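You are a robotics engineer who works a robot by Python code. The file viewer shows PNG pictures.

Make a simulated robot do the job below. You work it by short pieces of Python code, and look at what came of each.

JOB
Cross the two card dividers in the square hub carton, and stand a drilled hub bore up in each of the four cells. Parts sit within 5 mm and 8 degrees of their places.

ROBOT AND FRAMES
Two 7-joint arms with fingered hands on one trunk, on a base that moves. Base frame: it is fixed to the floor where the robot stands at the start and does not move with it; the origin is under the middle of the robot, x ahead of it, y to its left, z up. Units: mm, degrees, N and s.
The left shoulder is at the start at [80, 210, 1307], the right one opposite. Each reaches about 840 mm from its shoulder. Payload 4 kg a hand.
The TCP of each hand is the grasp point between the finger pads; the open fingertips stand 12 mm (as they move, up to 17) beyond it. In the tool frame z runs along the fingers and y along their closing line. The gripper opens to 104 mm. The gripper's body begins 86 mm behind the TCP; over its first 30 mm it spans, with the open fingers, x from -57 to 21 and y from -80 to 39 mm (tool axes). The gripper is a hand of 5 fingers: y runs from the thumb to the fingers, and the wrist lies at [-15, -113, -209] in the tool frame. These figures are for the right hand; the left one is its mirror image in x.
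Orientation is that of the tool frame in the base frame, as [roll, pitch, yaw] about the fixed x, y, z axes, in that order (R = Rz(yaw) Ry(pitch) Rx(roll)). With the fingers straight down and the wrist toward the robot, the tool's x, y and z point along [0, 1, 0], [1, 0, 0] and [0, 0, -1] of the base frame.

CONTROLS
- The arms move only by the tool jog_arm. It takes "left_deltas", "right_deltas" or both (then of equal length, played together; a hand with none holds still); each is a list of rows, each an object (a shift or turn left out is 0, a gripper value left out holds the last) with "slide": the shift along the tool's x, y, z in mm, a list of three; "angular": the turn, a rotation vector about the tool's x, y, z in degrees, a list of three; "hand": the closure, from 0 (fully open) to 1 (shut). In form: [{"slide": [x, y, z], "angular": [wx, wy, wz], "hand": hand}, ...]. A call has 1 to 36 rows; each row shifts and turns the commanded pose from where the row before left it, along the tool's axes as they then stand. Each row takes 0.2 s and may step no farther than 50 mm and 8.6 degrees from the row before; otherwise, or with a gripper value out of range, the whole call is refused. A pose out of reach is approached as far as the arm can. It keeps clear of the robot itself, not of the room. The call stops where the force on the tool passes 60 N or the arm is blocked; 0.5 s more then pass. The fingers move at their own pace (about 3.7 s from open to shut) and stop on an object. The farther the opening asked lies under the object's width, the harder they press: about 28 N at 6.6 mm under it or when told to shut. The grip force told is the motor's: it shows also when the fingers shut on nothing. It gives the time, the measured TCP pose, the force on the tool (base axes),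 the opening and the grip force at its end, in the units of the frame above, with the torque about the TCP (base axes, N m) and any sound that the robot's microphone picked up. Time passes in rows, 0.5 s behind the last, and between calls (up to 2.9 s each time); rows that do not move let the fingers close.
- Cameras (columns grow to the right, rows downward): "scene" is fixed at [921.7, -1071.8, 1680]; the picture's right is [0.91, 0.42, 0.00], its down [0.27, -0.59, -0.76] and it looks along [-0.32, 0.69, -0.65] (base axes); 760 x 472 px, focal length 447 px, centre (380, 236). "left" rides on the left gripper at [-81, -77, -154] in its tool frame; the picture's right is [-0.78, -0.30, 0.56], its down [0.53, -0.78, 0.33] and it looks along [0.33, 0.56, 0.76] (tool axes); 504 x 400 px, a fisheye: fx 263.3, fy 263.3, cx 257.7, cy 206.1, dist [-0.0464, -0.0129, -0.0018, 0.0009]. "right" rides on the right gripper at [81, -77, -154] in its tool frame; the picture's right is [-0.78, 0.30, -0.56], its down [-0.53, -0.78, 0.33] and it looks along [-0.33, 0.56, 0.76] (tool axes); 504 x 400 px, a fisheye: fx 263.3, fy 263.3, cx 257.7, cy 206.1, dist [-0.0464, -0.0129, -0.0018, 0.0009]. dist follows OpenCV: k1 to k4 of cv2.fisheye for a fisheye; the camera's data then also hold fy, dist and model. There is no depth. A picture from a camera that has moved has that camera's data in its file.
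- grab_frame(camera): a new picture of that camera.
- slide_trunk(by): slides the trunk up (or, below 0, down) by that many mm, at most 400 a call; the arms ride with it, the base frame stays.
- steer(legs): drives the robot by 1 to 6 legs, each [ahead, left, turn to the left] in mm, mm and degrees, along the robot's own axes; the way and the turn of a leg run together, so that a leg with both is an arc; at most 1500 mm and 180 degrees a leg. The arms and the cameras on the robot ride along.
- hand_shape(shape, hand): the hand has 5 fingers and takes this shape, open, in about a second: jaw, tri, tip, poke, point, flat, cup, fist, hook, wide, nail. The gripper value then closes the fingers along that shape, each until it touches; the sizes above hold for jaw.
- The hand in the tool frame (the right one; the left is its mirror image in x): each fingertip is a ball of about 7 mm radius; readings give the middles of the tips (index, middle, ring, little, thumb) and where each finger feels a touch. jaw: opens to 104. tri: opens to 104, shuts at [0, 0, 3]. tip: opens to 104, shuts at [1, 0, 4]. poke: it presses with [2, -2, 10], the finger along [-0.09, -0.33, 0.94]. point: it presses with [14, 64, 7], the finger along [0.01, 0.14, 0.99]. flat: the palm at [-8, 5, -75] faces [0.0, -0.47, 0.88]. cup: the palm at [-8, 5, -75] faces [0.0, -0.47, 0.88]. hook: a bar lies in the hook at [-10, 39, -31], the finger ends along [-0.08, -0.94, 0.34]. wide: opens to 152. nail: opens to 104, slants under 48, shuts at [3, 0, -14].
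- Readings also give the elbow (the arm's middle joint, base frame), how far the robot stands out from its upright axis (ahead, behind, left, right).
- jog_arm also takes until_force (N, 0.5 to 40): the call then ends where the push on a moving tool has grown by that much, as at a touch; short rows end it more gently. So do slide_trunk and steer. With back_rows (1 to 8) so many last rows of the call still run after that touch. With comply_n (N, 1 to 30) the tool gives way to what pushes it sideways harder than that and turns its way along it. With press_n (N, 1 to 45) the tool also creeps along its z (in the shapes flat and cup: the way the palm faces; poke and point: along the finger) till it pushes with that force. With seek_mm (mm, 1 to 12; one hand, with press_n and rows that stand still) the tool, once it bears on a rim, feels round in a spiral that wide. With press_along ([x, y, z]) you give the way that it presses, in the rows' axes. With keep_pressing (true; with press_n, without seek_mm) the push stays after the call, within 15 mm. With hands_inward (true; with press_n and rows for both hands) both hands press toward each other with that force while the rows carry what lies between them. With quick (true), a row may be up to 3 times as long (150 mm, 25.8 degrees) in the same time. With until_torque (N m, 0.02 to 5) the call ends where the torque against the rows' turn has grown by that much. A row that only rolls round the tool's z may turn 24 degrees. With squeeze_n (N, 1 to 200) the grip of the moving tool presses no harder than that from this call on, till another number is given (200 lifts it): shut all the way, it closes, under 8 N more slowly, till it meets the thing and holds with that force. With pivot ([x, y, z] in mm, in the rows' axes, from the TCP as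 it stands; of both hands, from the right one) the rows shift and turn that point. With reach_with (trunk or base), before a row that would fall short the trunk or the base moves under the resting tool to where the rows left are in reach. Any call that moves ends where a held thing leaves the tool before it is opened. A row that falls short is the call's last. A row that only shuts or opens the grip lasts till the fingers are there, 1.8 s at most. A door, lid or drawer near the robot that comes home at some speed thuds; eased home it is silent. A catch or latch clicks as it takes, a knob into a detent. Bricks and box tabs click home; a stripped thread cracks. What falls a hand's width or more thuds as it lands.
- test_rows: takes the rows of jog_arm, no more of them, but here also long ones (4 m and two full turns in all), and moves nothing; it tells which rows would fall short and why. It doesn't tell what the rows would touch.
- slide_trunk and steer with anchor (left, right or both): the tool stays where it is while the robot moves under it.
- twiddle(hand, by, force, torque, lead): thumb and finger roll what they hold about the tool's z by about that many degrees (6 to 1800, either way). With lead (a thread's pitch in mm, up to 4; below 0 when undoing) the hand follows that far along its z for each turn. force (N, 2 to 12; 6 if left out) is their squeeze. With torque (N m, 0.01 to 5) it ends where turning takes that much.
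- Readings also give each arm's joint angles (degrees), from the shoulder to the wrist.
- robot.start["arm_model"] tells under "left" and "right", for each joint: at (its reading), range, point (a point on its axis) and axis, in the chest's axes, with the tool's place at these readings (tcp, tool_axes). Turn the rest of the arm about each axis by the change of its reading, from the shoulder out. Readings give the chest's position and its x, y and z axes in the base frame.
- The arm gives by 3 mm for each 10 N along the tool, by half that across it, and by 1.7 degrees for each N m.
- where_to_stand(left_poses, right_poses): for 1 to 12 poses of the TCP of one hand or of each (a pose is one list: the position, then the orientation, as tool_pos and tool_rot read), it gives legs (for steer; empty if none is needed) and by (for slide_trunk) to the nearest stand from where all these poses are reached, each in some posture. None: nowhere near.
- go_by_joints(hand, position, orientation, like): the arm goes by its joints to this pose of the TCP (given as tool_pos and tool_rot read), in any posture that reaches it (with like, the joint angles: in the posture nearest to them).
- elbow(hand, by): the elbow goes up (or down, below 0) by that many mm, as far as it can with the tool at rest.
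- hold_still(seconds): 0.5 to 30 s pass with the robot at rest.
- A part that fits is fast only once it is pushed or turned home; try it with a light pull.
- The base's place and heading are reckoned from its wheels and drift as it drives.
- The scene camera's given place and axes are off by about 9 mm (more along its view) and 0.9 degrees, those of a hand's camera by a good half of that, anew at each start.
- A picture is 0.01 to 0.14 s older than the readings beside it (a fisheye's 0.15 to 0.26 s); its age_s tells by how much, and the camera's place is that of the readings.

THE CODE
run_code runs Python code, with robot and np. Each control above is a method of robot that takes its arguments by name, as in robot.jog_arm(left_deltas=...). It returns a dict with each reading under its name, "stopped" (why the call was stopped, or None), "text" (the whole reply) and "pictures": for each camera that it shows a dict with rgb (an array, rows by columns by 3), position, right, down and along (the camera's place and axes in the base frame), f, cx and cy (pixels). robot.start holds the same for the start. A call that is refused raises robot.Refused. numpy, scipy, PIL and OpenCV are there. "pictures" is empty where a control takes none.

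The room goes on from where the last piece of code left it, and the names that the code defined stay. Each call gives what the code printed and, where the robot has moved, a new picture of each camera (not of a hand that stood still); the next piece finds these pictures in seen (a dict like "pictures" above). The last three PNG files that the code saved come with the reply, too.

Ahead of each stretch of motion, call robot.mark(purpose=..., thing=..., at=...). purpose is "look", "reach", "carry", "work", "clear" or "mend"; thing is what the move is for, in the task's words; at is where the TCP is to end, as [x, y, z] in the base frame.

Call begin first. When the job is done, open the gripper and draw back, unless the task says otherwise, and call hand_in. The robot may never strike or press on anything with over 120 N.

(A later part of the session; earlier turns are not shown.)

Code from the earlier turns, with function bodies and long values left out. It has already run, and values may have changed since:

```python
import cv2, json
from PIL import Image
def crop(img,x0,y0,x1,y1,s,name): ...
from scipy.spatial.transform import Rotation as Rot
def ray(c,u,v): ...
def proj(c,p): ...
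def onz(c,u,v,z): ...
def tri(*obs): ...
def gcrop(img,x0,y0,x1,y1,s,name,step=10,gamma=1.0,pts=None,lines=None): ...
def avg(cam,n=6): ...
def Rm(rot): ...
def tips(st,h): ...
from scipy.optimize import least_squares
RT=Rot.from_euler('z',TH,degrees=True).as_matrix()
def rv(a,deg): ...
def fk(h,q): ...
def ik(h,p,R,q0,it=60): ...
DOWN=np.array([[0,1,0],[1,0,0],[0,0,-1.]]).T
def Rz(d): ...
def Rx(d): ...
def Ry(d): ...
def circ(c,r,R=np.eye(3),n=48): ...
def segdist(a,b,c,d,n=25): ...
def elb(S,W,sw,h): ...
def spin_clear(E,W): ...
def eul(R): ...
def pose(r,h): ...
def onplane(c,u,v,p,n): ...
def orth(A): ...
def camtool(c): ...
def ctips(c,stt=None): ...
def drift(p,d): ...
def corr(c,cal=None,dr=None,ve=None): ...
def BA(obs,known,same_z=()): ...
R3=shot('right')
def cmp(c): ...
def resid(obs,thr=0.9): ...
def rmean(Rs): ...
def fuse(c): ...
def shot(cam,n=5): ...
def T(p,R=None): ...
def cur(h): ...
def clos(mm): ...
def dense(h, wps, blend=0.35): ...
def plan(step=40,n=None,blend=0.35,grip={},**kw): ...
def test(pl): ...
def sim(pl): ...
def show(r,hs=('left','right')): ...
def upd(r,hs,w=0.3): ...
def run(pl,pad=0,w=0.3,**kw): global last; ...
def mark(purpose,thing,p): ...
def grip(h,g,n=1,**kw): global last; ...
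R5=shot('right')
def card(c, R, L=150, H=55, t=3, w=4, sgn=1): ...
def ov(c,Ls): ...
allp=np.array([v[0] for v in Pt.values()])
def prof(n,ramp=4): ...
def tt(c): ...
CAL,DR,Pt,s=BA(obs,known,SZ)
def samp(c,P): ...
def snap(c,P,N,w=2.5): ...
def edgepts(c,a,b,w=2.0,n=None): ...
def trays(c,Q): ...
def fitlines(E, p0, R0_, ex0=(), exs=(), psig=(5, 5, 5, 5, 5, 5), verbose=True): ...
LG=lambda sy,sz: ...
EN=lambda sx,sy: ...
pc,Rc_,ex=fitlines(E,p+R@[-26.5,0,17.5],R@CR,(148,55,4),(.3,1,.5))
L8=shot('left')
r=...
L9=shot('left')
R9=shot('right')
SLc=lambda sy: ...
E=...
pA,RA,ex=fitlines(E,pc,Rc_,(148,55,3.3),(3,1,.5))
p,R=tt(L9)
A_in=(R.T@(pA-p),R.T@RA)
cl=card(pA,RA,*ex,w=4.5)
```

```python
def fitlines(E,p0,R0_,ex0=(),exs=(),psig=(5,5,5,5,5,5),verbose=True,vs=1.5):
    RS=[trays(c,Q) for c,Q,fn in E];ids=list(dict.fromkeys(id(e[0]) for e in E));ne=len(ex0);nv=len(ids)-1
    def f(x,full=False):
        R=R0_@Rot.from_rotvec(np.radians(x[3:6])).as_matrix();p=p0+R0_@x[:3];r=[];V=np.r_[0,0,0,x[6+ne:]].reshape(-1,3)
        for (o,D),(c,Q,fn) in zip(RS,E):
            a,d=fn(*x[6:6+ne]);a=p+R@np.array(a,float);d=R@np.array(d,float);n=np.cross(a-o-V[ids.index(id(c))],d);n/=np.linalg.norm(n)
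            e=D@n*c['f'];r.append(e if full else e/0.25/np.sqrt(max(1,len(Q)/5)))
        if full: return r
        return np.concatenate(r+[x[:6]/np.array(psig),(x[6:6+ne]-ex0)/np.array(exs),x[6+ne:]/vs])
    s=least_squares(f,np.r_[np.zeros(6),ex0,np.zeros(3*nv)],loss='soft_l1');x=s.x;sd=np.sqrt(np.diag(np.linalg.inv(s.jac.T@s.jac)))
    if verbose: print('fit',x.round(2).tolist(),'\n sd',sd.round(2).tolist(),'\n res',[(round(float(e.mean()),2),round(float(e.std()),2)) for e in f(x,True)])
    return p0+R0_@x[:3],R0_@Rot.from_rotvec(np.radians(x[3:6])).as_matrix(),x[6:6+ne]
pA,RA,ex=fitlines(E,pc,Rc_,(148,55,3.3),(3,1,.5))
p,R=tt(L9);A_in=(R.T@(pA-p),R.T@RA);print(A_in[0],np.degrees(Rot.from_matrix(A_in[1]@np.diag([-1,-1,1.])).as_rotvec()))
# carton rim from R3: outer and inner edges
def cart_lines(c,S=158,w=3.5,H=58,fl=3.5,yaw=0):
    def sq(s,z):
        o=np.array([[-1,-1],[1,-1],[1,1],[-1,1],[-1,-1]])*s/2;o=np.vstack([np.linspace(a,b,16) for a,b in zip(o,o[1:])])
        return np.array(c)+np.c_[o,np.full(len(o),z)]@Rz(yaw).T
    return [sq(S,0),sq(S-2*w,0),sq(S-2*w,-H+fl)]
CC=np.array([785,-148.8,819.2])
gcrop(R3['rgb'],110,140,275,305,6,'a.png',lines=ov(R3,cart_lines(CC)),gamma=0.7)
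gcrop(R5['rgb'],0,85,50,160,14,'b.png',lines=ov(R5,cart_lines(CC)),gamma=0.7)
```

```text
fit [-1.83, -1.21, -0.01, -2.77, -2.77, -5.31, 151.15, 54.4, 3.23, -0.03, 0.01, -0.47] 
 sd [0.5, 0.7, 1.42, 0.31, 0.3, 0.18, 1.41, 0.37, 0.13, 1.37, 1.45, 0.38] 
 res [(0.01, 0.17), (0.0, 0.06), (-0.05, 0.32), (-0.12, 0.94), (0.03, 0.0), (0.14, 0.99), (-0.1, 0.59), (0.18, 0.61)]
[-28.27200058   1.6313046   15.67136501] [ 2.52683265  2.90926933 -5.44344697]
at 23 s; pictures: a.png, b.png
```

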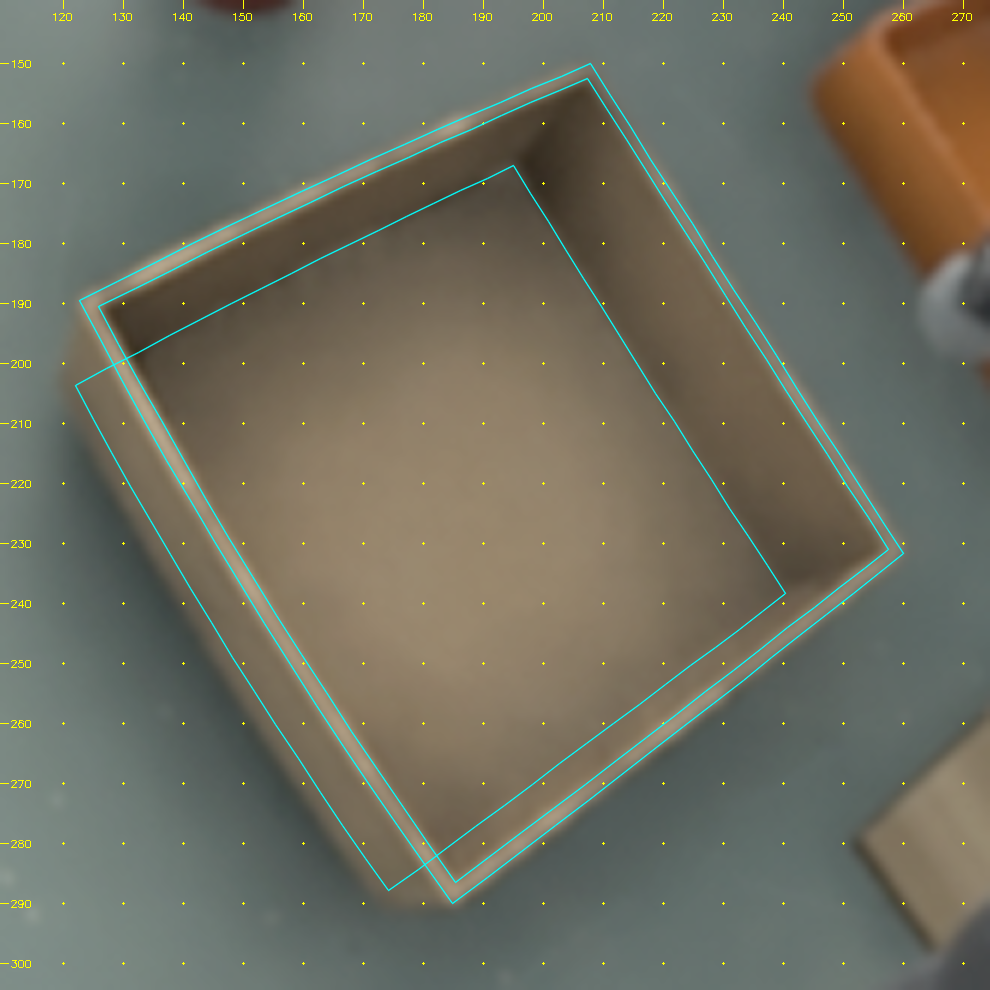

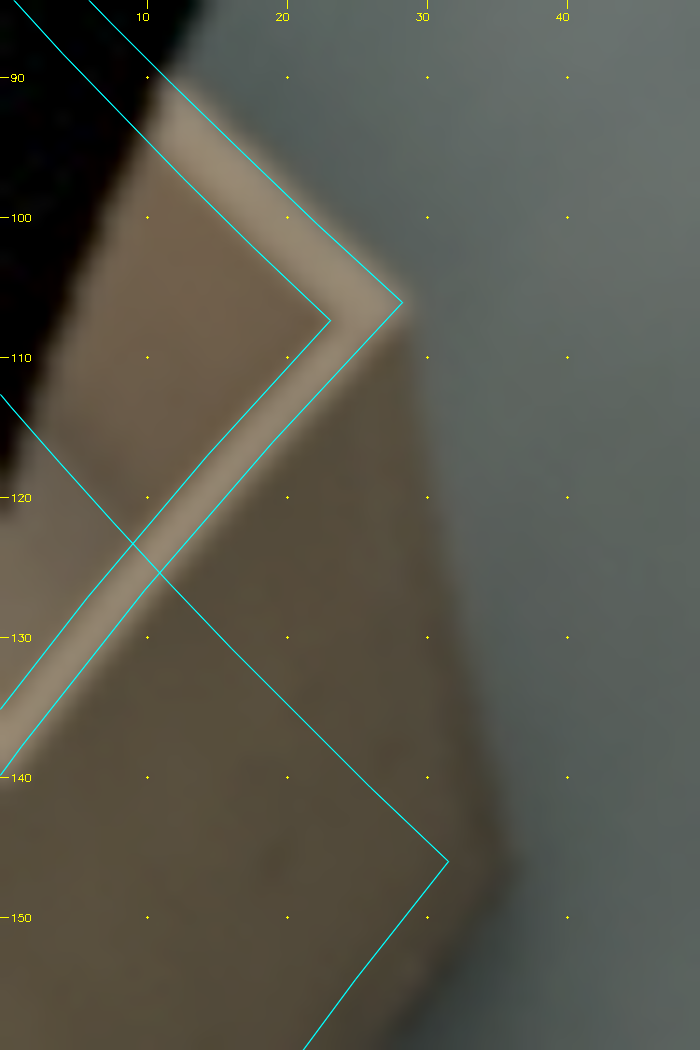

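```python
def rect(c,p,ax,ay,xr,yr,s=6,gamma=0.8):
    xs=np.arange(xr[0],xr[1],1/s);ys=np.arange(yr[1],yr[0],-1/s)
    P=np.array(p)+xs[None,:,None]*np.array(ax)+ys[:,None,None]*np.array(ay)
    uv=proj(corr(c),P.reshape(-1,3)@RT.T).reshape(len(ys),len(xs),2).astype(np.float32)
    im=cv2.remap(c['rgb'],uv[...,0],uv[...,1],cv2.INTER_CUBIC);im=(255*(im/255.)**gamma).astype(np.uint8).copy()
    for x in range(int(np.ceil(xr[0]/10))*10,int(xr[1]),10):
        X=int((x-xr[0])*s);cv2.putText(im,str(x),(X-10,12),0,0.35,(255,255,0),1)
        for y in range(int(np.ceil(yr[0]/10))*10,int(yr[1]),10): cv2.circle(im,(X,int((yr[1]-y)*s)),1,(255,255,0),-1)
    for y in range(int(np.ceil(yr[0]/10))*10,int(yr[1]),10): cv2.putText(im,str(y),(2,int((yr[1]-y)*s)+4),0,0.35,(255,255,0),1)
    return im
ims=[rect(R5,[875,-463.5,795.5],[0,-1,0],[0,0,1],(-90,90),(-35,35)),rect(R5,[934.5,-463.5,795.5],[0,-1,0],[0,0,1],(-90,90),(-35,35)),rect(L8,[934.5,-463.5,795.5],[0,-1,0],[0,0,1],(-90,90),(-35,35))]
Image.fromarray(np.vstack(ims)).save('a.png')
ims=[rect(c,pA+RA[:,1]*1.6,RA[:,0],RA[:,2],(-90,90),(-35,35)) for c in (L9,R9)]+[rect(R3,[875,-463.5,795.5],[0,-1,0],[0,0,1],(-90,90),(-35,35))]
Image.fromarray(np.vstack(ims)).save('b.png')
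```

```text
at 23 s; pictures: a.png, b.png
```

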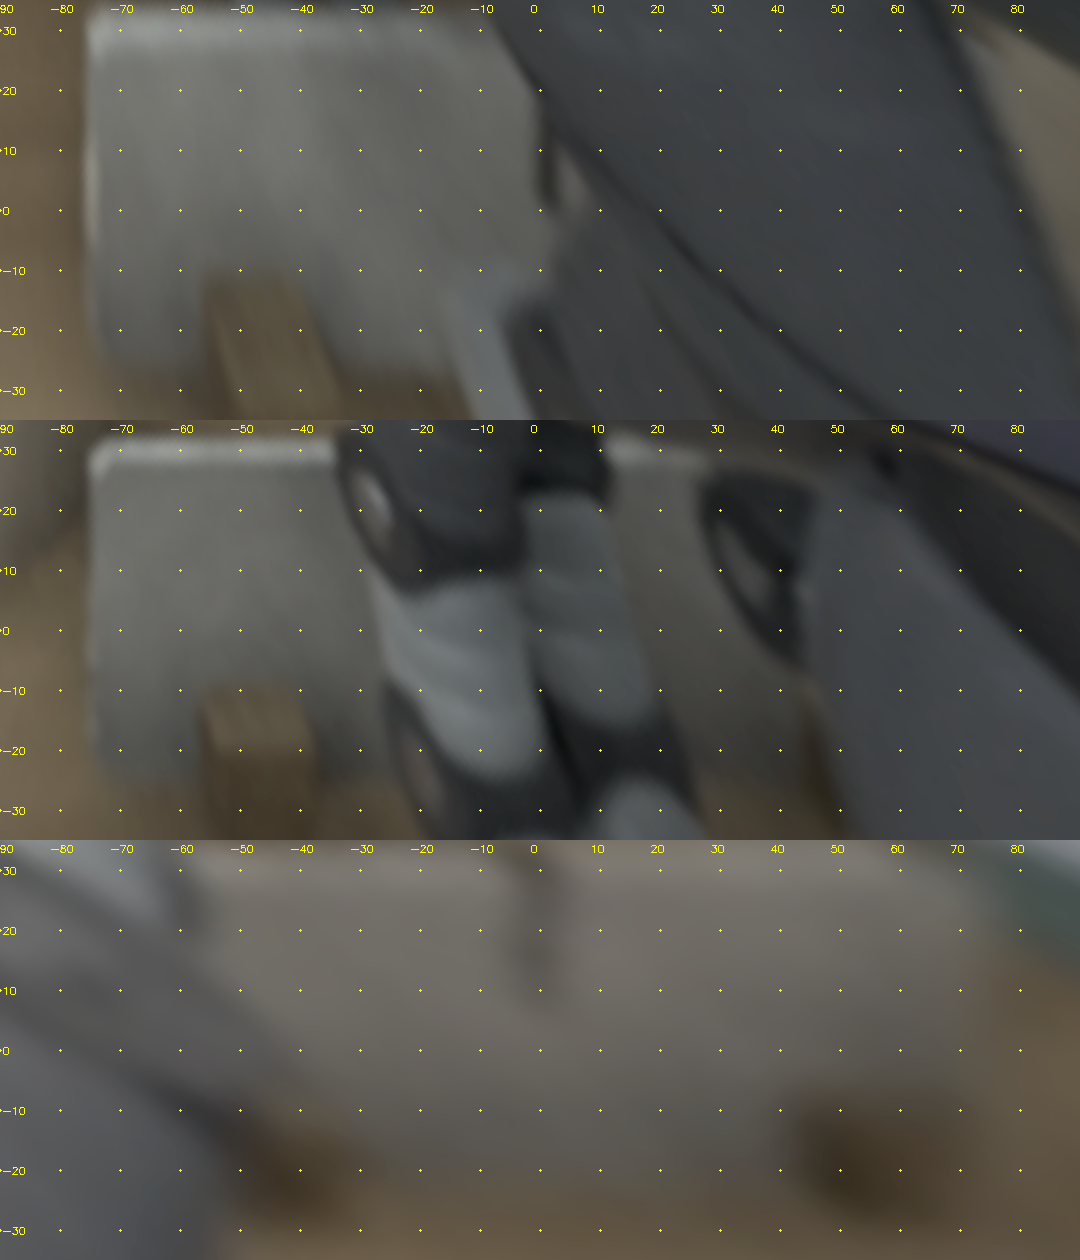

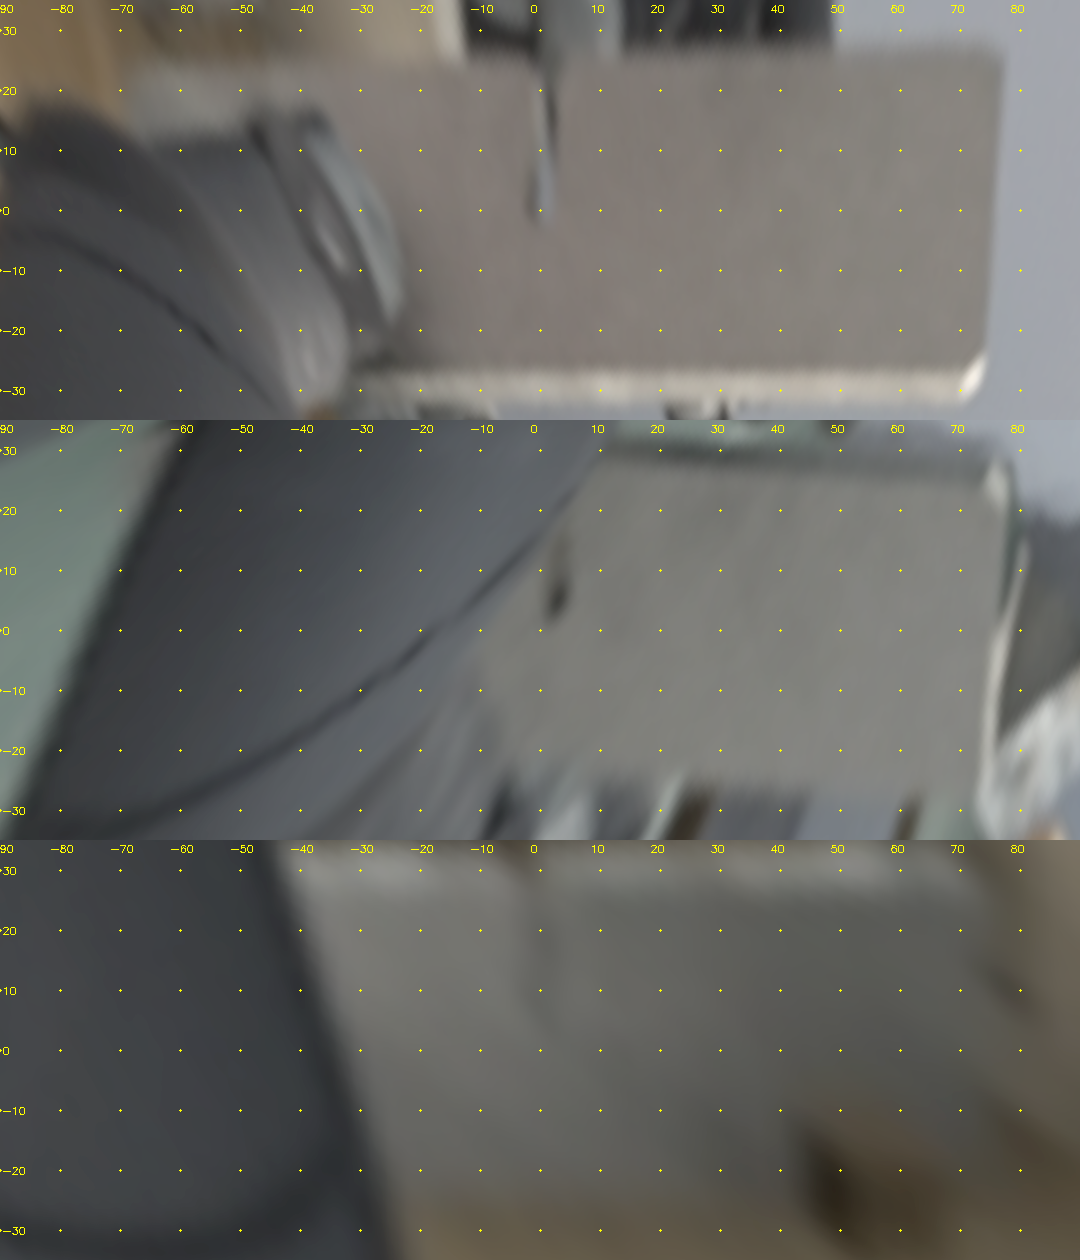

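```python
L10=shot('left');R10=shot('right')
for a,b in ((L9,L10),(R9,R10)): print(np.abs(a['rgb'].astype(float)-b['rgb']).max())
print(edgepts(L9,(318,191),(360,159)).mean(0),edgepts(L10,(318,191),(360,159)).mean(0))
for Es in (E[:5],E[5:]):
    pA,RA,ex=fitlines(Es,pc,Rc_,(148,55,3.2),(1,.5,.3))
print(robot.grab_frame(camera='left')['text'])
```

```text
6.0
10.0
[339.43849009 175.57551824] [339.44205505 175.58019725]
fit [-1.3, -0.66, -1.5, -1.51, 1.21, -2.86, 148.06, 54.99, 3.11] 
 sd [0.36, 0.56, 1.14, 0.38, 0.41, 0.27, 0.97, 0.5, 0.12] 
 res [(0.01, 0.18), (-0.01, 0.06), (0.0, 0.14), (-0.0, 0.05), (0.01, 0.0)]
fit [-1.29, -1.14, -0.84, -2.13, -0.1, -7.69, 147.98, 54.95, 3.17] 
 sd [1.3, 2.48, 4.29, 1.04, 1.5, 1.04, 1.0, 0.5, 0.3] 
 res [(0.06, 0.87), (0.03, 0.68), (0.06, 0.24)]
taken
at 23 s; pictures: none, as the robot has not moved
```

```python
r=robot.hold_still(seconds=1.0);last=r;show(r)
L10=shot('left');R10=shot('right');print(L10['age_s'],R10['age_s'])
ims=[rect(c,pA+RA[:,1]*1.6,RA[:,0],RA[:,2],(-90,90),(-35,35),s=5) for c in (L9,L10,R9,R10)]
Image.fromarray(np.vstack(ims)).save('b.png')
```

```text
t 23.9 stopped None chest z 1217.2
left pos [724.4 -98.9 995.4] trk [724.8 -99.2 995. ] drot [-0.1 -0.1 -0.2] F [ 0.4  0.  -0.3] M [-0.04  0.02 -0.02] open 0.0 gf 22.3 
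   q [-27.0, 15.2, 4.0, 81.3, 83.5, -38.9, 6.4] elb [253.  36. 923.] tips [[-5.4, 6.9, 4.3], [9.0, 4.8, 4.4], [-0.4, -5.3, 2.7]]
right pos [ 734.4 -130.  1051.2] trk [ 734.8 -129.9 1050.6] drot [0.1 0.1 0. ] F [-0.5 -0.1  0.3] M [ 0.03 -0.03  0.02] open 29.6 gf 0.1 
   q [-13.9, 10.0, 52.6, 103.4, 78.8, -82.0, 19.5] elb [ 410. -293.  922.] tips [[8.2, 22.3, 3.4], [-8.6, 21.9, 4.4], [-0.1, -23.3, 3.0]]
  * left_mean force [0.01, 0.08, -0.03]
  * left_touch [[-6.2, 2.5, 4.3], [9.4, 0.4, 2.4], None, None, [-0.1, -1.2, 3.7]]
  * right_mean force [0.06, -0.09, -0.31]
0.208 0.18
at 24 s; pictures: scene, b.png
```

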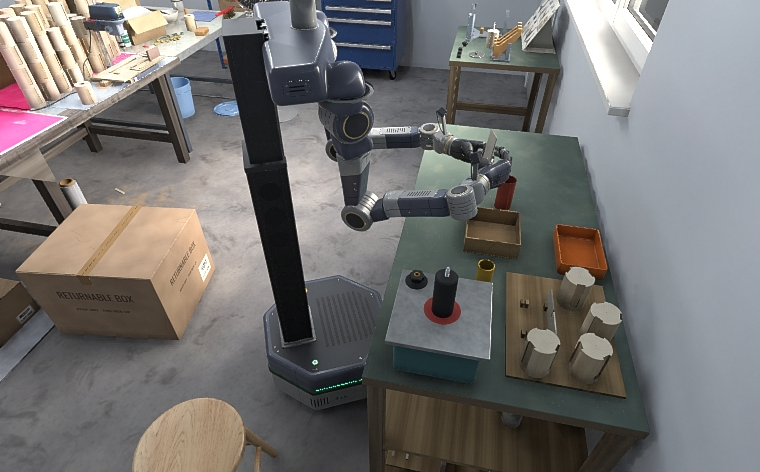

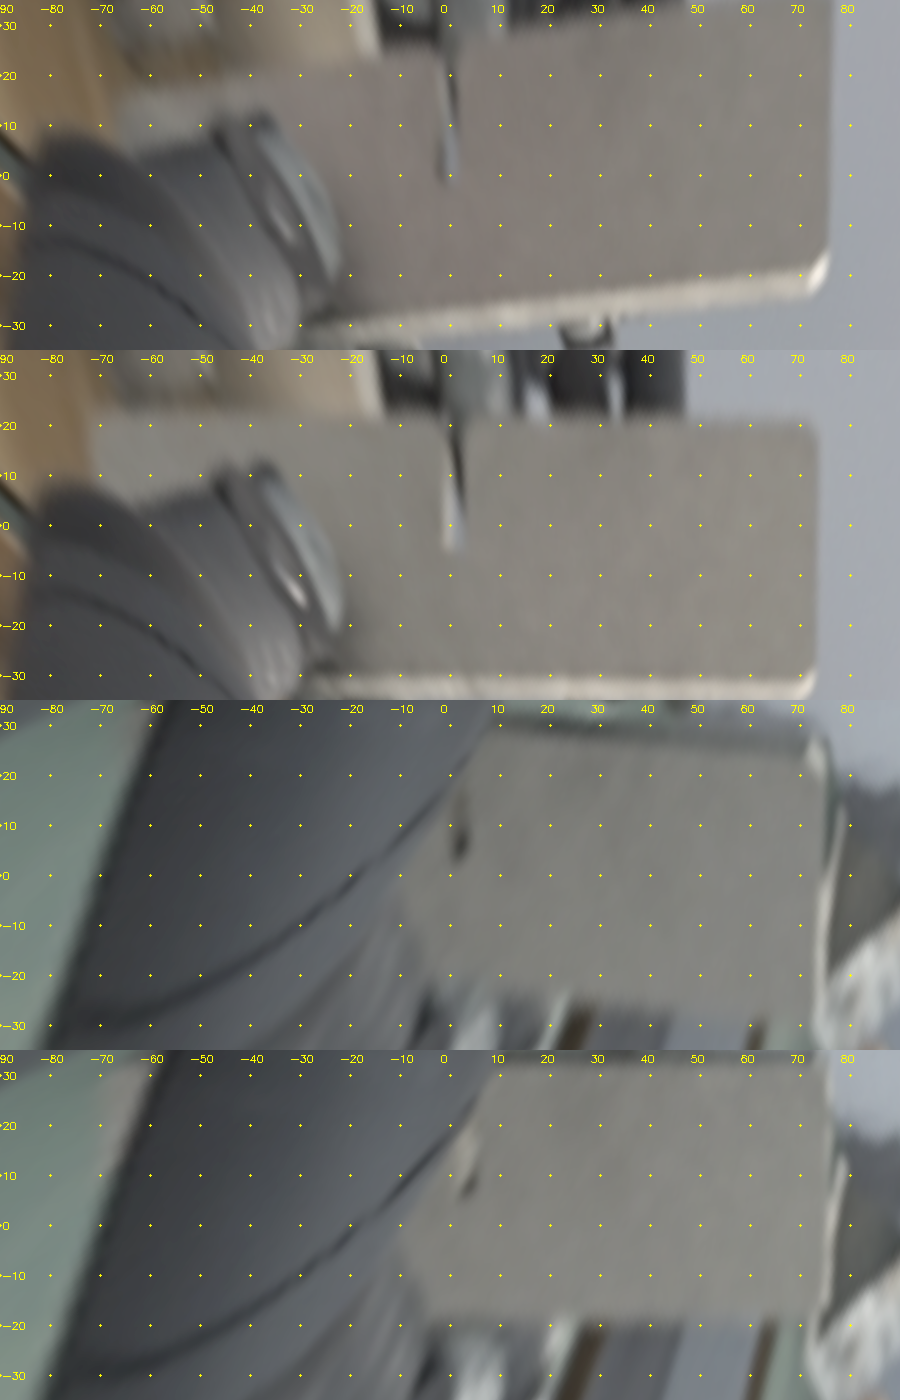

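```python
def autoedges(spec,p,R,ex,w):
    E=[]
    for c,fn,rngs in spec:
        a,d=fn(*ex);a=np.array(a,float);d=np.array(d,float)
        ts=np.concatenate([np.arange(t0,t1+.1,3.) for t0,t1 in rngs])
        P3=p+(a+ts[:,None]*d)@R.T;cc=corr(c)
        P=proj(cc,P3@RT.T);P2=proj(cc,(P3+R@d)@RT.T);Tn=P2-P;Tn/=np.linalg.norm(Tn,axis=1)[:,None]
        Q,g,ok=snap(c,P,np.stack([-Tn[:,1],Tn[:,0]],1),w);ok&=g>2.5
        if ok.sum()>=2:E.append((c,Q[ok],fn))
    return E
def autofit(spec,p,R,ex,exs,ws=(5,3,1.5),extra=(),**kw):
    e=ex
    for i,w in enumerate(ws):
        E=autoedges(spec,p,R,e,w)+list(extra);p,R,e=fitlines(E,p,R,ex,exs,verbose=i==len(ws)-1,**kw)
    return p,R,e,E
def inhand(c,p,R,F):
    pt,Rt=tt(c);o=(Rt.T@(p-pt),Rt.T@R);print('in hand',o[0].round(2),np.degrees(Rot.from_matrix(o[1]@F).as_rotvec()).round(2));return o
FL_=np.diag([-1,-1,1.])
specL=lambda c:[(c,LG(1,-1),[(-12,68)]),(c,LG(1,1),[(-35,-5),(6,68)]),(c,EN(1,1),[(-20,20)])]
specR=lambda c:[(c,LG(-1,1),[(10,68)]),(c,LG(1,-1),[(10,66)]),(c,EN(1,-1),[(0,22)])]
pA,RA,ex,E=autofit(specL(L10)+specR(R10),pA-RA[:,1]*2,RA,(148,55,3.1),(1,.5,.2))
A_in=inhand(L10,pA,RA,FL_)
cl=card(pA,RA,*ex,w=4.5)
gcrop(R10['rgb'],170,180,310,320,7,'a.png',lines=ov(R10,cl),gamma=0.6,pts=np.vstack([e[1] for e in E if e[0] is R10]))
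gcrop(L10['rgb'],230,135,400,295,7,'b.png',lines=ov(L10,cl),gamma=0.8,pts=np.vstack([e[1] for e in E if e[0] is L10]))
```

```text
fit [-0.05, 0.19, -0.32, 0.21, 0.17, 0.02, 148.0, 54.02, 3.04, 0.28, -0.67, 0.17] 
 sd [0.58, 0.84, 1.41, 0.31, 0.21, 0.14, 1.0, 0.38, 0.21, 1.43, 1.65, 0.36] 
 res [(0.02, 0.08), (-0.03, 0.24), (-0.0, 0.09), (0.1, 0.6), (0.02, 0.13), (-0.23, 0.8)]
in hand [-29.01   4.64  16.42] [ 2.25 -0.28 -7.99]
at 24 s; pictures: a.png, b.png
```

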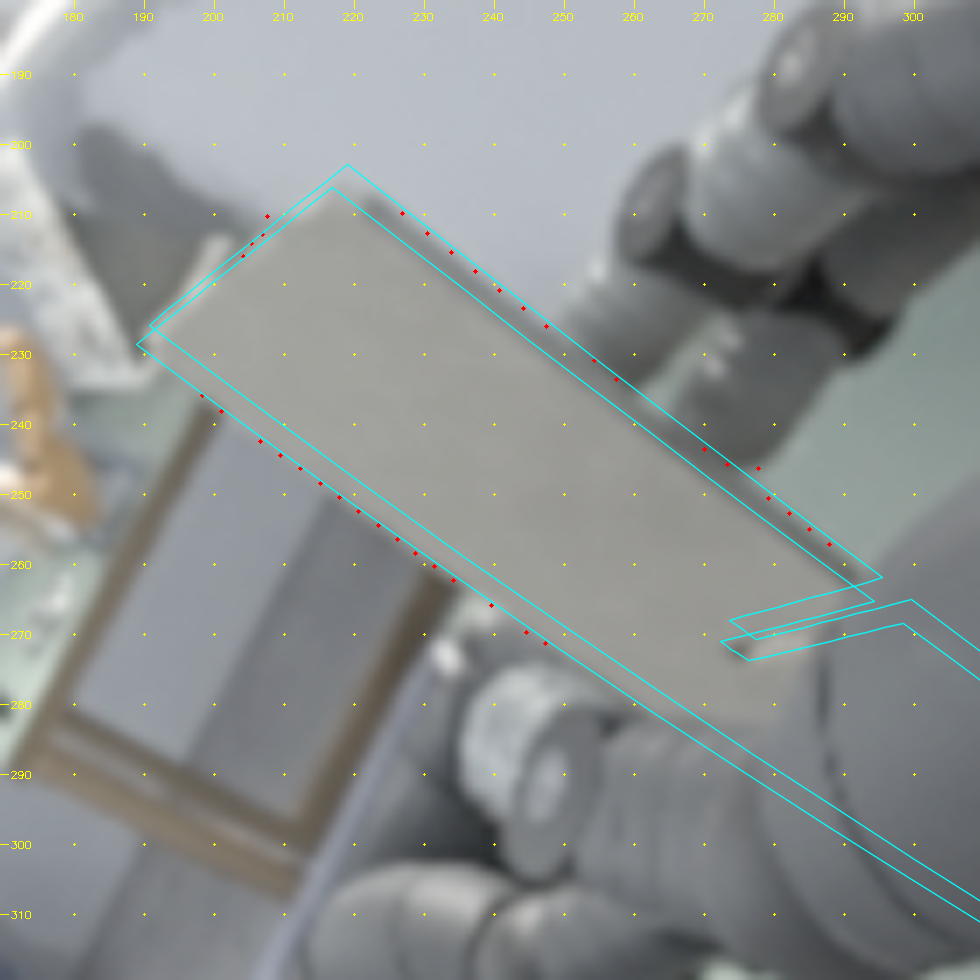

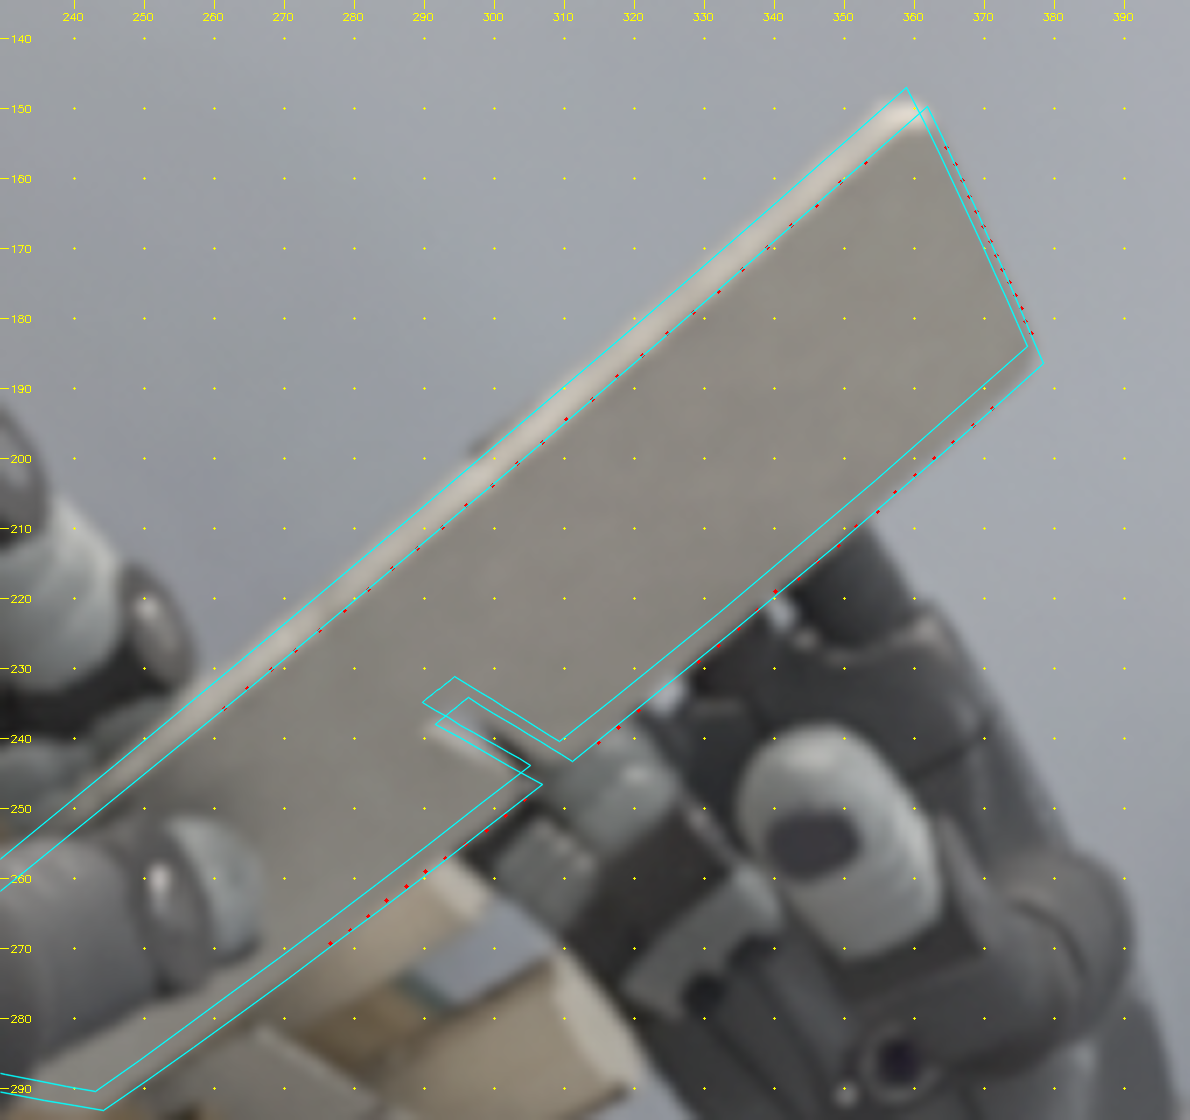

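```python
pr,Rr=cur('right');pl_,Rl=cur('left')
mark('reach','second card divider',[937,-438,814])
pl=plan(right=[(pr-Rr[:,2]*70,Rr),([900,-410,980],Rz(2)@Rx(15)@DOWN),([937,-438,900],DOWN),([937,-438,850],DOWN)],
        left=[(pl_-Rl[:,2]*70,Rl),([715,35,985],Rz(4)@Rx(-30)@DOWN),([730,50,930],DOWN)],grip={'right':clos(26)})
sim(pl);test(pl)
```

```text
right 21 rows q [ 34.  38.  15.  67.   4. -69. -22.] elbow [ 557. -348.  968.] wrist [ 823. -453. 1059.] spindle 74 err 0.0
left 21 rows q [-11.  40. -20.  81.  11. -82.   5.] elbow [365.  96. 977.] wrist [ 617.   65. 1139.] spindle 580 err 0.0
every row is in reach
left fingertips at the last pose, as now bent (base frame): [[712.0, 199.0, 926.0], [707.0, 213.0, 926.0], [695.0, 226.0, 995.0], [690.0, 238.0, 1001.0], [699.0, 202.0, 927.0]]
right fingertips at the last pose, as now bent (base frame): [[1029.0, -218.0, 846.0], [1032.0, -235.0, 846.0], [1007.0, -257.0, 906.0], [1009.0, -268.0, 912.0], [986.0, -236.0, 847.0]]
at 24 s; pictures: scene
```

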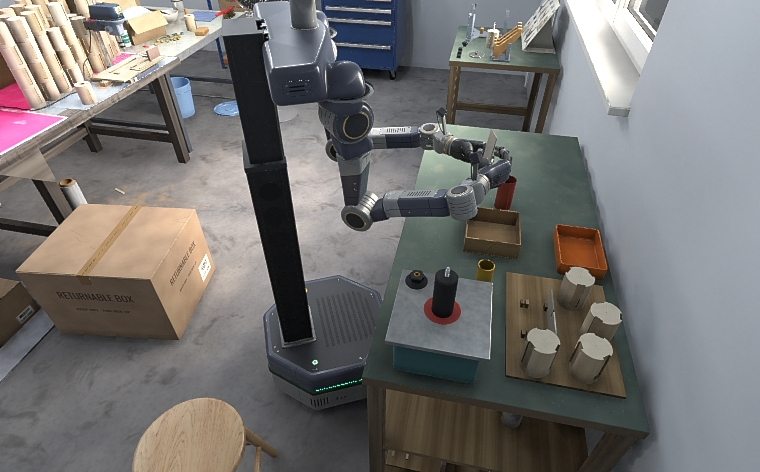

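```python
pl=plan(right=[(pr-Rr[:,2]*70,Rr),([900,-410,980],Rz(2)@Rx(15)@DOWN),([937.5,-442,900],DOWN),([937.5,-442,814],DOWN)],
        left=[(pl_-Rl[:,2]*70,Rl),([715,35,985],Rz(4)@Rx(-30)@DOWN),([730,50,930],DOWN)],grip={'right':clos(26)})
r=run(pl)
L11=shot('left');R11=shot('right')
gcrop(R11['rgb'],170,170,310,300,7,'a.png',lines=ov(R11,card([936.3,-463.7,795.5],Rz(90))),gamma=0.8)
p,R=tt(L11)
pA,RA,ex,E=autofit(specL(L11),p+R@A_in[0],R@A_in[1],(148,54,3.05),(.1,.1,.05));inhand(L11,pA,RA,FL_)
gcrop(L11['rgb'],230,100,480,320,5,'b.png',lines=ov(L11,card(pA,RA,*ex)+cart_lines(CC)),gamma=0.8)
c=corr(R11);p,R=camtool(R11)
gcrop(R11['rgb'],130,40,430,280,4,'c.png',pts=proj(c,np.array([Pt[k][0] for k in('h1','h2','h3','h4')])),gamma=0.8)
```

```text
t 28.8 stopped None chest z 1217.8
right pos [ 938.6 -441.8  812.8] trk [ 937.5 -442.   814. ] drot [0.1 0.  0.2] F [-0.3 -0.   0.2] M [ 0.01  0.02 -0.03] open 25.3 gf 0.1 
   q [38.3, 35.5, 9.7, 63.1, 7.6, -63.4, -22.0] elb [ 546. -359.  963.] tips [[8.1, 20.0, 4.6], [-9.3, 19.7, 4.3], [-0.1, -21.1, 3.1]]
left pos [732.4  50.5 930.4] trk [730.  50. 930.] drot [ 0.3 -0.1  0.2] F [ 0.4  0.5 -0.3] M [ 0.03 -0.02 -0.01] open 0.0 gf 22.0 
   q [-10.9, 40.1, -20.1, 81.9, 10.6, -82.4, 5.6] elb [363.  97. 977.] tips [[-4.9, 6.3, 4.0], [13.5, 6.2, 2.6], [2.2, -4.8, 3.3]]
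  * left_touch [[-6.1, 2.8, 4.1], [13.9, 0.8, 3.3], None, None, [4.2, -1.2, 2.7]]
  * left joints allow a turn about the tool's z of [100.0, -120.0]
  * right joints allow a turn about the tool's z of [100.0, -70.0]
fit [-1.03, -0.24, 0.59, 0.23, 2.81, 1.55, 148.0, 54.0, 3.05] 
 sd [1.03, 2.4, 4.09, 0.98, 0.57, 0.35, 0.1, 0.1, 0.05] 
 res [(0.0, 0.19), (0.03, 0.37), (-0.0, 0.1)]
in hand [-24.55  -4.38   0.14] [ 2.67  0.67 -4.79]
at 29 s; pictures: scene, right, left, a.png, b.png, c.png
```

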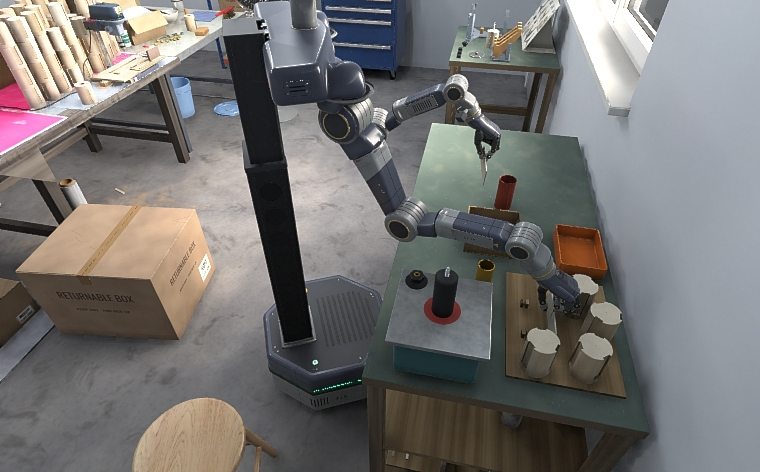

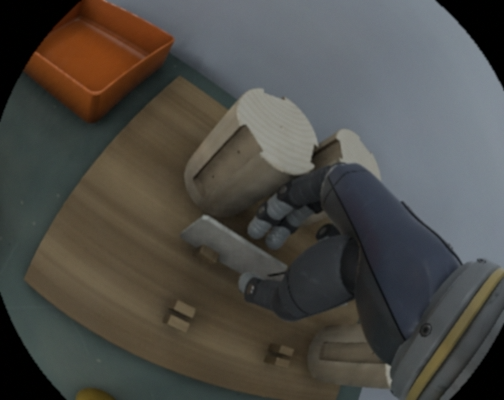

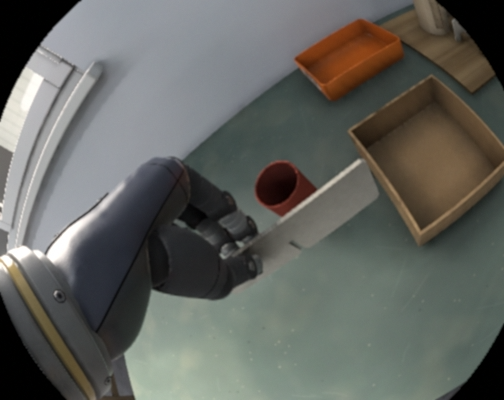

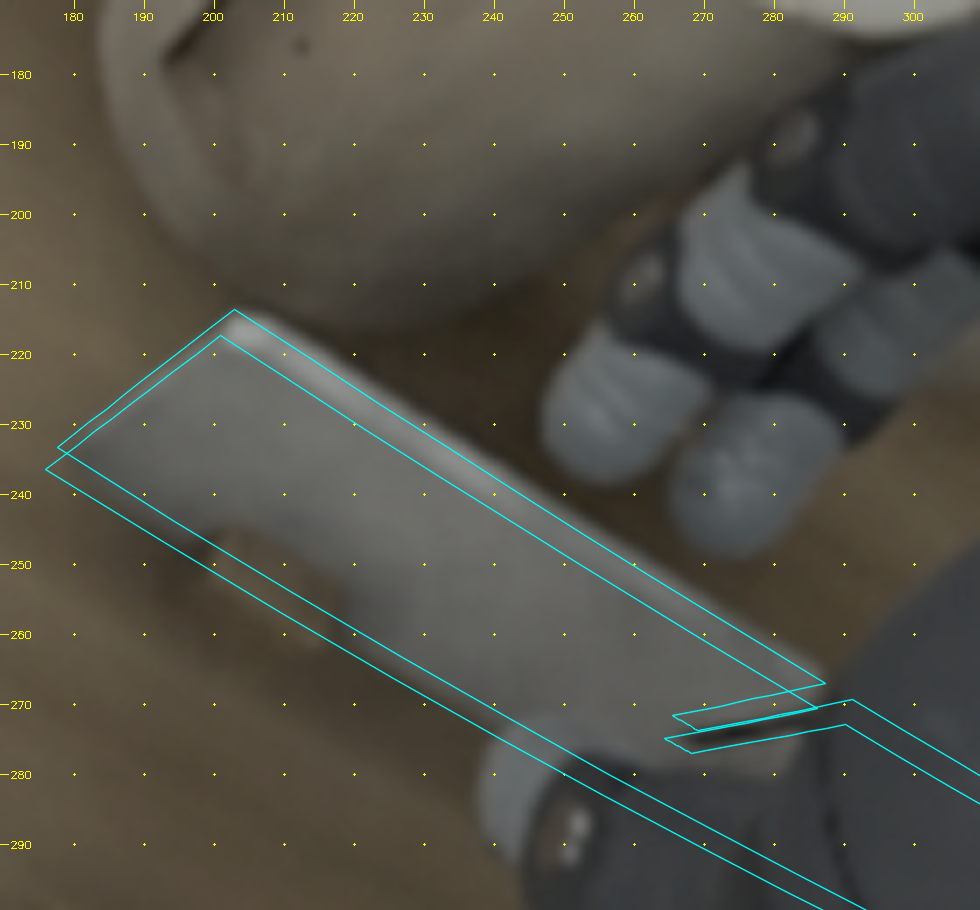

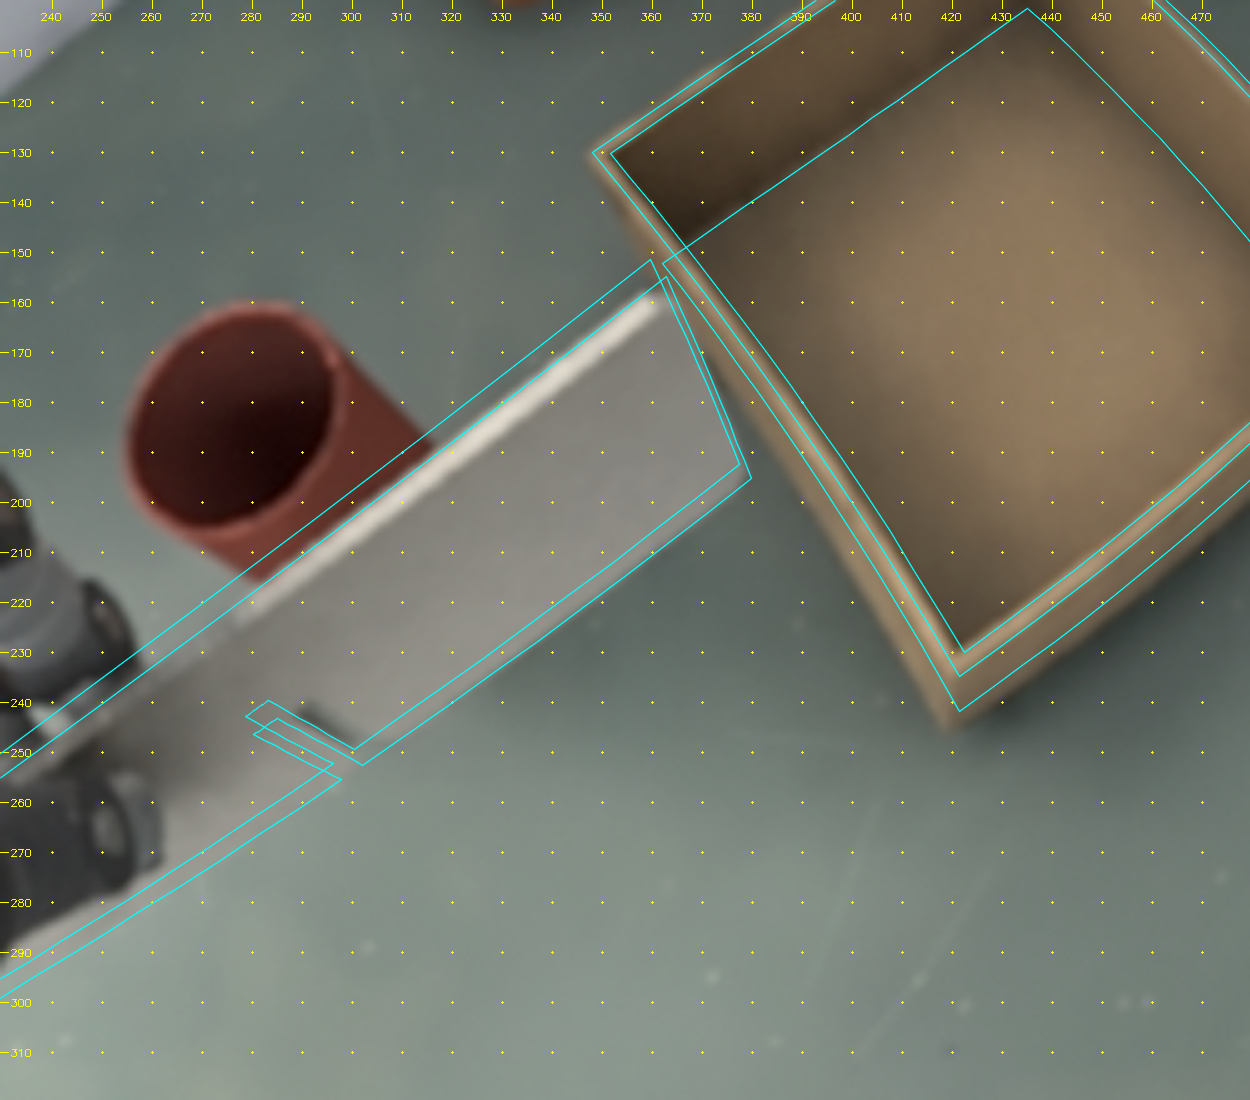

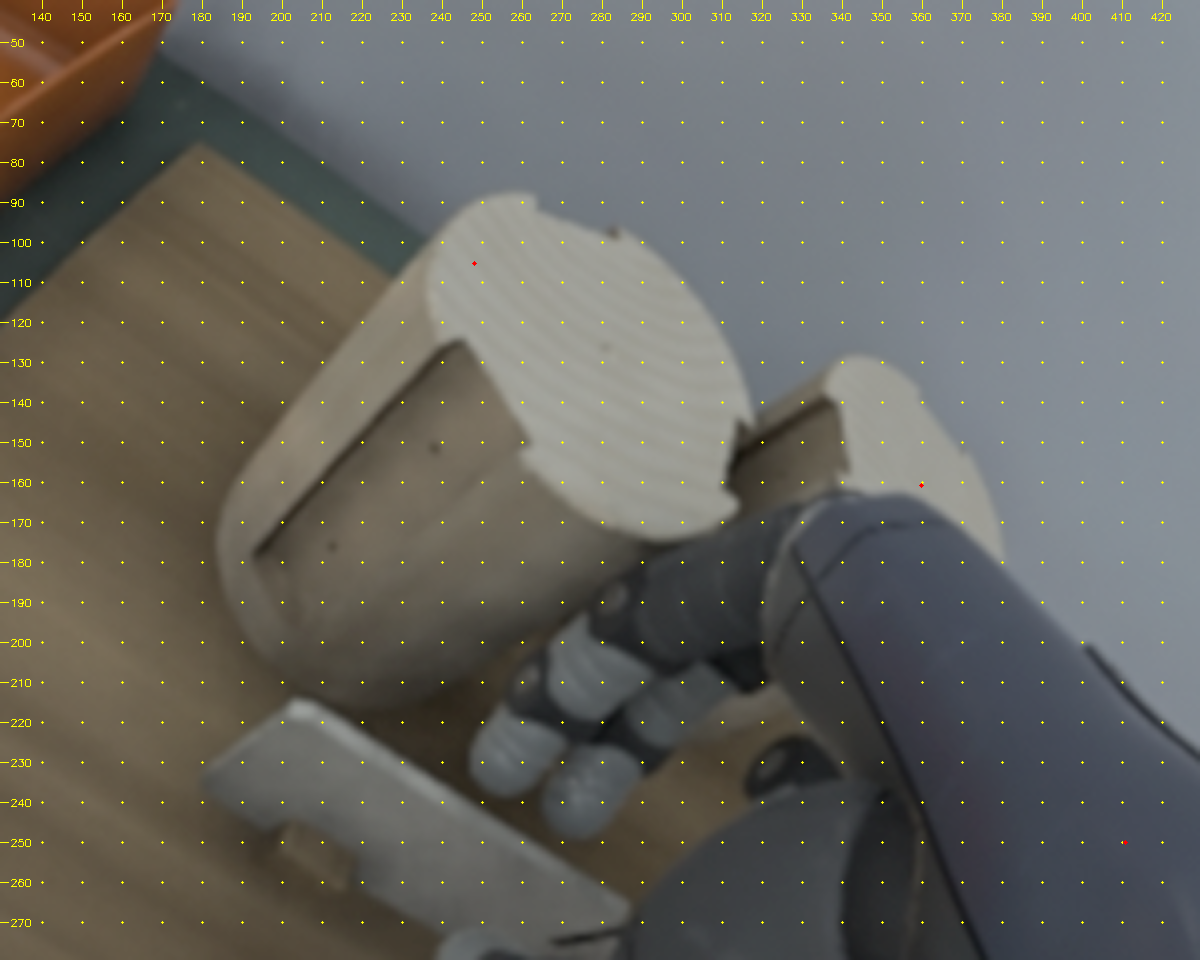

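```python
S11=shot('scene')
gcrop(S11['rgb'],495,230,640,390,6,'a.png',pts=proj(corr(S11),np.array([Pt[k][0] for k in('h1','h2','h3','h4')])),gamma=0.7)
print([Pt[k][0]@RT for k in('h1','h2','h3','h4')])
print(onz(corr(R11),281,126,863.8)@RT)
gcrop(L11['rgb'],340,0,504,130,6,'b.png',pts=proj(corr(L11),np.array([v[0] for v in Pt.values()])),gamma=0.7,lines=ov(L11,[circ([998.5,-371.2,768],34)]))
print(last['text'])
for p,R in pl['right'][1]: print(p.round(0),R[:,2].round(2))
```

```text
[array([ 998.5189631 , -371.24878496,  863.8       ]), array([1044.12578265, -480.09044983,  863.8       ]), array([1005.02579518, -583.27112137,  863.8       ]), array([ 896.07669328, -590.90415447,  863.7       ])]
[1003.30498395 -397.86271679  863.8       ]
t: 28.8
left_tool_pos: [705.3, 203.6, 930.4]
left_tool_rot: [179.9, -0.3, 102.4]
left_contact_force: [0.3, 0.6, -0.3]
left_moment: [0.03, -0.01, -0.01]
left_opening: 0.0
left_gripper_force: 22.0
left_shape: tri
left_fingertips: [[-4.9, 6.3, 4.0], [13.5, 6.2, 2.6], [24.9, -4.3, -64.5], [37.1, -6.9, -71.4], [2.2, -4.8, 3.3]]
left_touch: [[-6.1, 2.8, 4.1], [13.9, 0.8, 3.3], -, -, [4.2, -1.2, 2.7]]
left_joint angles: [-10.9, 40.1, -20.1, 81.9, 10.6, -82.4, 5.6]
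left_elbow: [334.7, 171.3, 976.7]
right_tool_pos: [1010.6, -234.3, 812.8]
right_tool_rot: [-180.0, -0.1, 102.4]
right_contact_force: [-0.3, -0.1, 0.2]
right_moment: [0.01, 0.02, -0.03]
right_opening: 25.3
right_gripper_force: 0.1
right_shape: tri
right_fingertips: [[8.1, 20.0, 4.6], [-9.3, 19.7, 4.3], [-24.7, -6.8, -54.5], [-37.0, -7.7, -61.2], [-0.1, -21.1, 3.1]]
right_joint angles: [38.3, 35.5, 9.7, 63.1, 7.6, -63.4, -22.0]
right_elbow: [609.7, -235.7, 962.9]
left joints allow a turn about the tool's z of: [100.0, -120.0]
right joints allow a turn about the tool's z of: [100.0, -70.0]
trunk travel left (down, up): [-592.0, 248.0]
robot x, y, heading: [256.2, -131.7, 39.8]
stands out: [612.0, 270.0, 284.0, 627.0]
chest position: [257.4, -131.5, 1217.8]
chest axes: [[0.7697, 0.6384, -0.0027], [-0.6384, 0.7697, 0.0012], [0.0028, 0.0007, 1.0]]
[ 736. -135. 1051.] [-0.26  0.97  0.  ]
[ 740. -148. 1051.] [-0.26  0.97  0.  ]
[ 746. -172. 1051.] [-0.26  0.97  0.  ]
[ 755. -199. 1049.] [-0.25  0.97 -0.03]
[ 768. -219. 1043.] [-0.24  0.96 -0.13]
[ 781. -238. 1037.] [-0.22  0.94 -0.24]
[ 794. -256. 1031.] [-0.2   0.91 -0.35]
[ 806. -275. 1025.] [-0.18  0.87 -0.46]
[ 819. -293. 1019.] [-0.15  0.82 -0.56]
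[ 832. -312. 1013.] [-0.13  0.75 -0.65]
[ 845. -330. 1006.] [-0.11  0.68 -0.73]
[ 858. -349. 1000.] [-0.08  0.59 -0.8 ]
[ 870. -367.  994.] [-0.06  0.5  -0.87]
[ 883. -386.  988.] [-0.04  0.4  -0.92]
[ 896. -404.  980.] [-0.02  0.29 -0.96]
[ 911. -419.  957.] [-0.01  0.19 -0.98]
[ 926. -432.  925.] [-0.    0.08 -1.  ]
[ 936. -441.  890.] [-0.    0.01 -1.  ]
[ 938. -442.  857.] [-0.  0. -1.]
[ 938. -442.  833.] [-0.  0. -1.]
[ 938. -442.  819.] [-0.  0. -1.]
[ 938. -442.  814.] [-0.  0. -1.]
at 29 s; pictures: a.png, b.png
```

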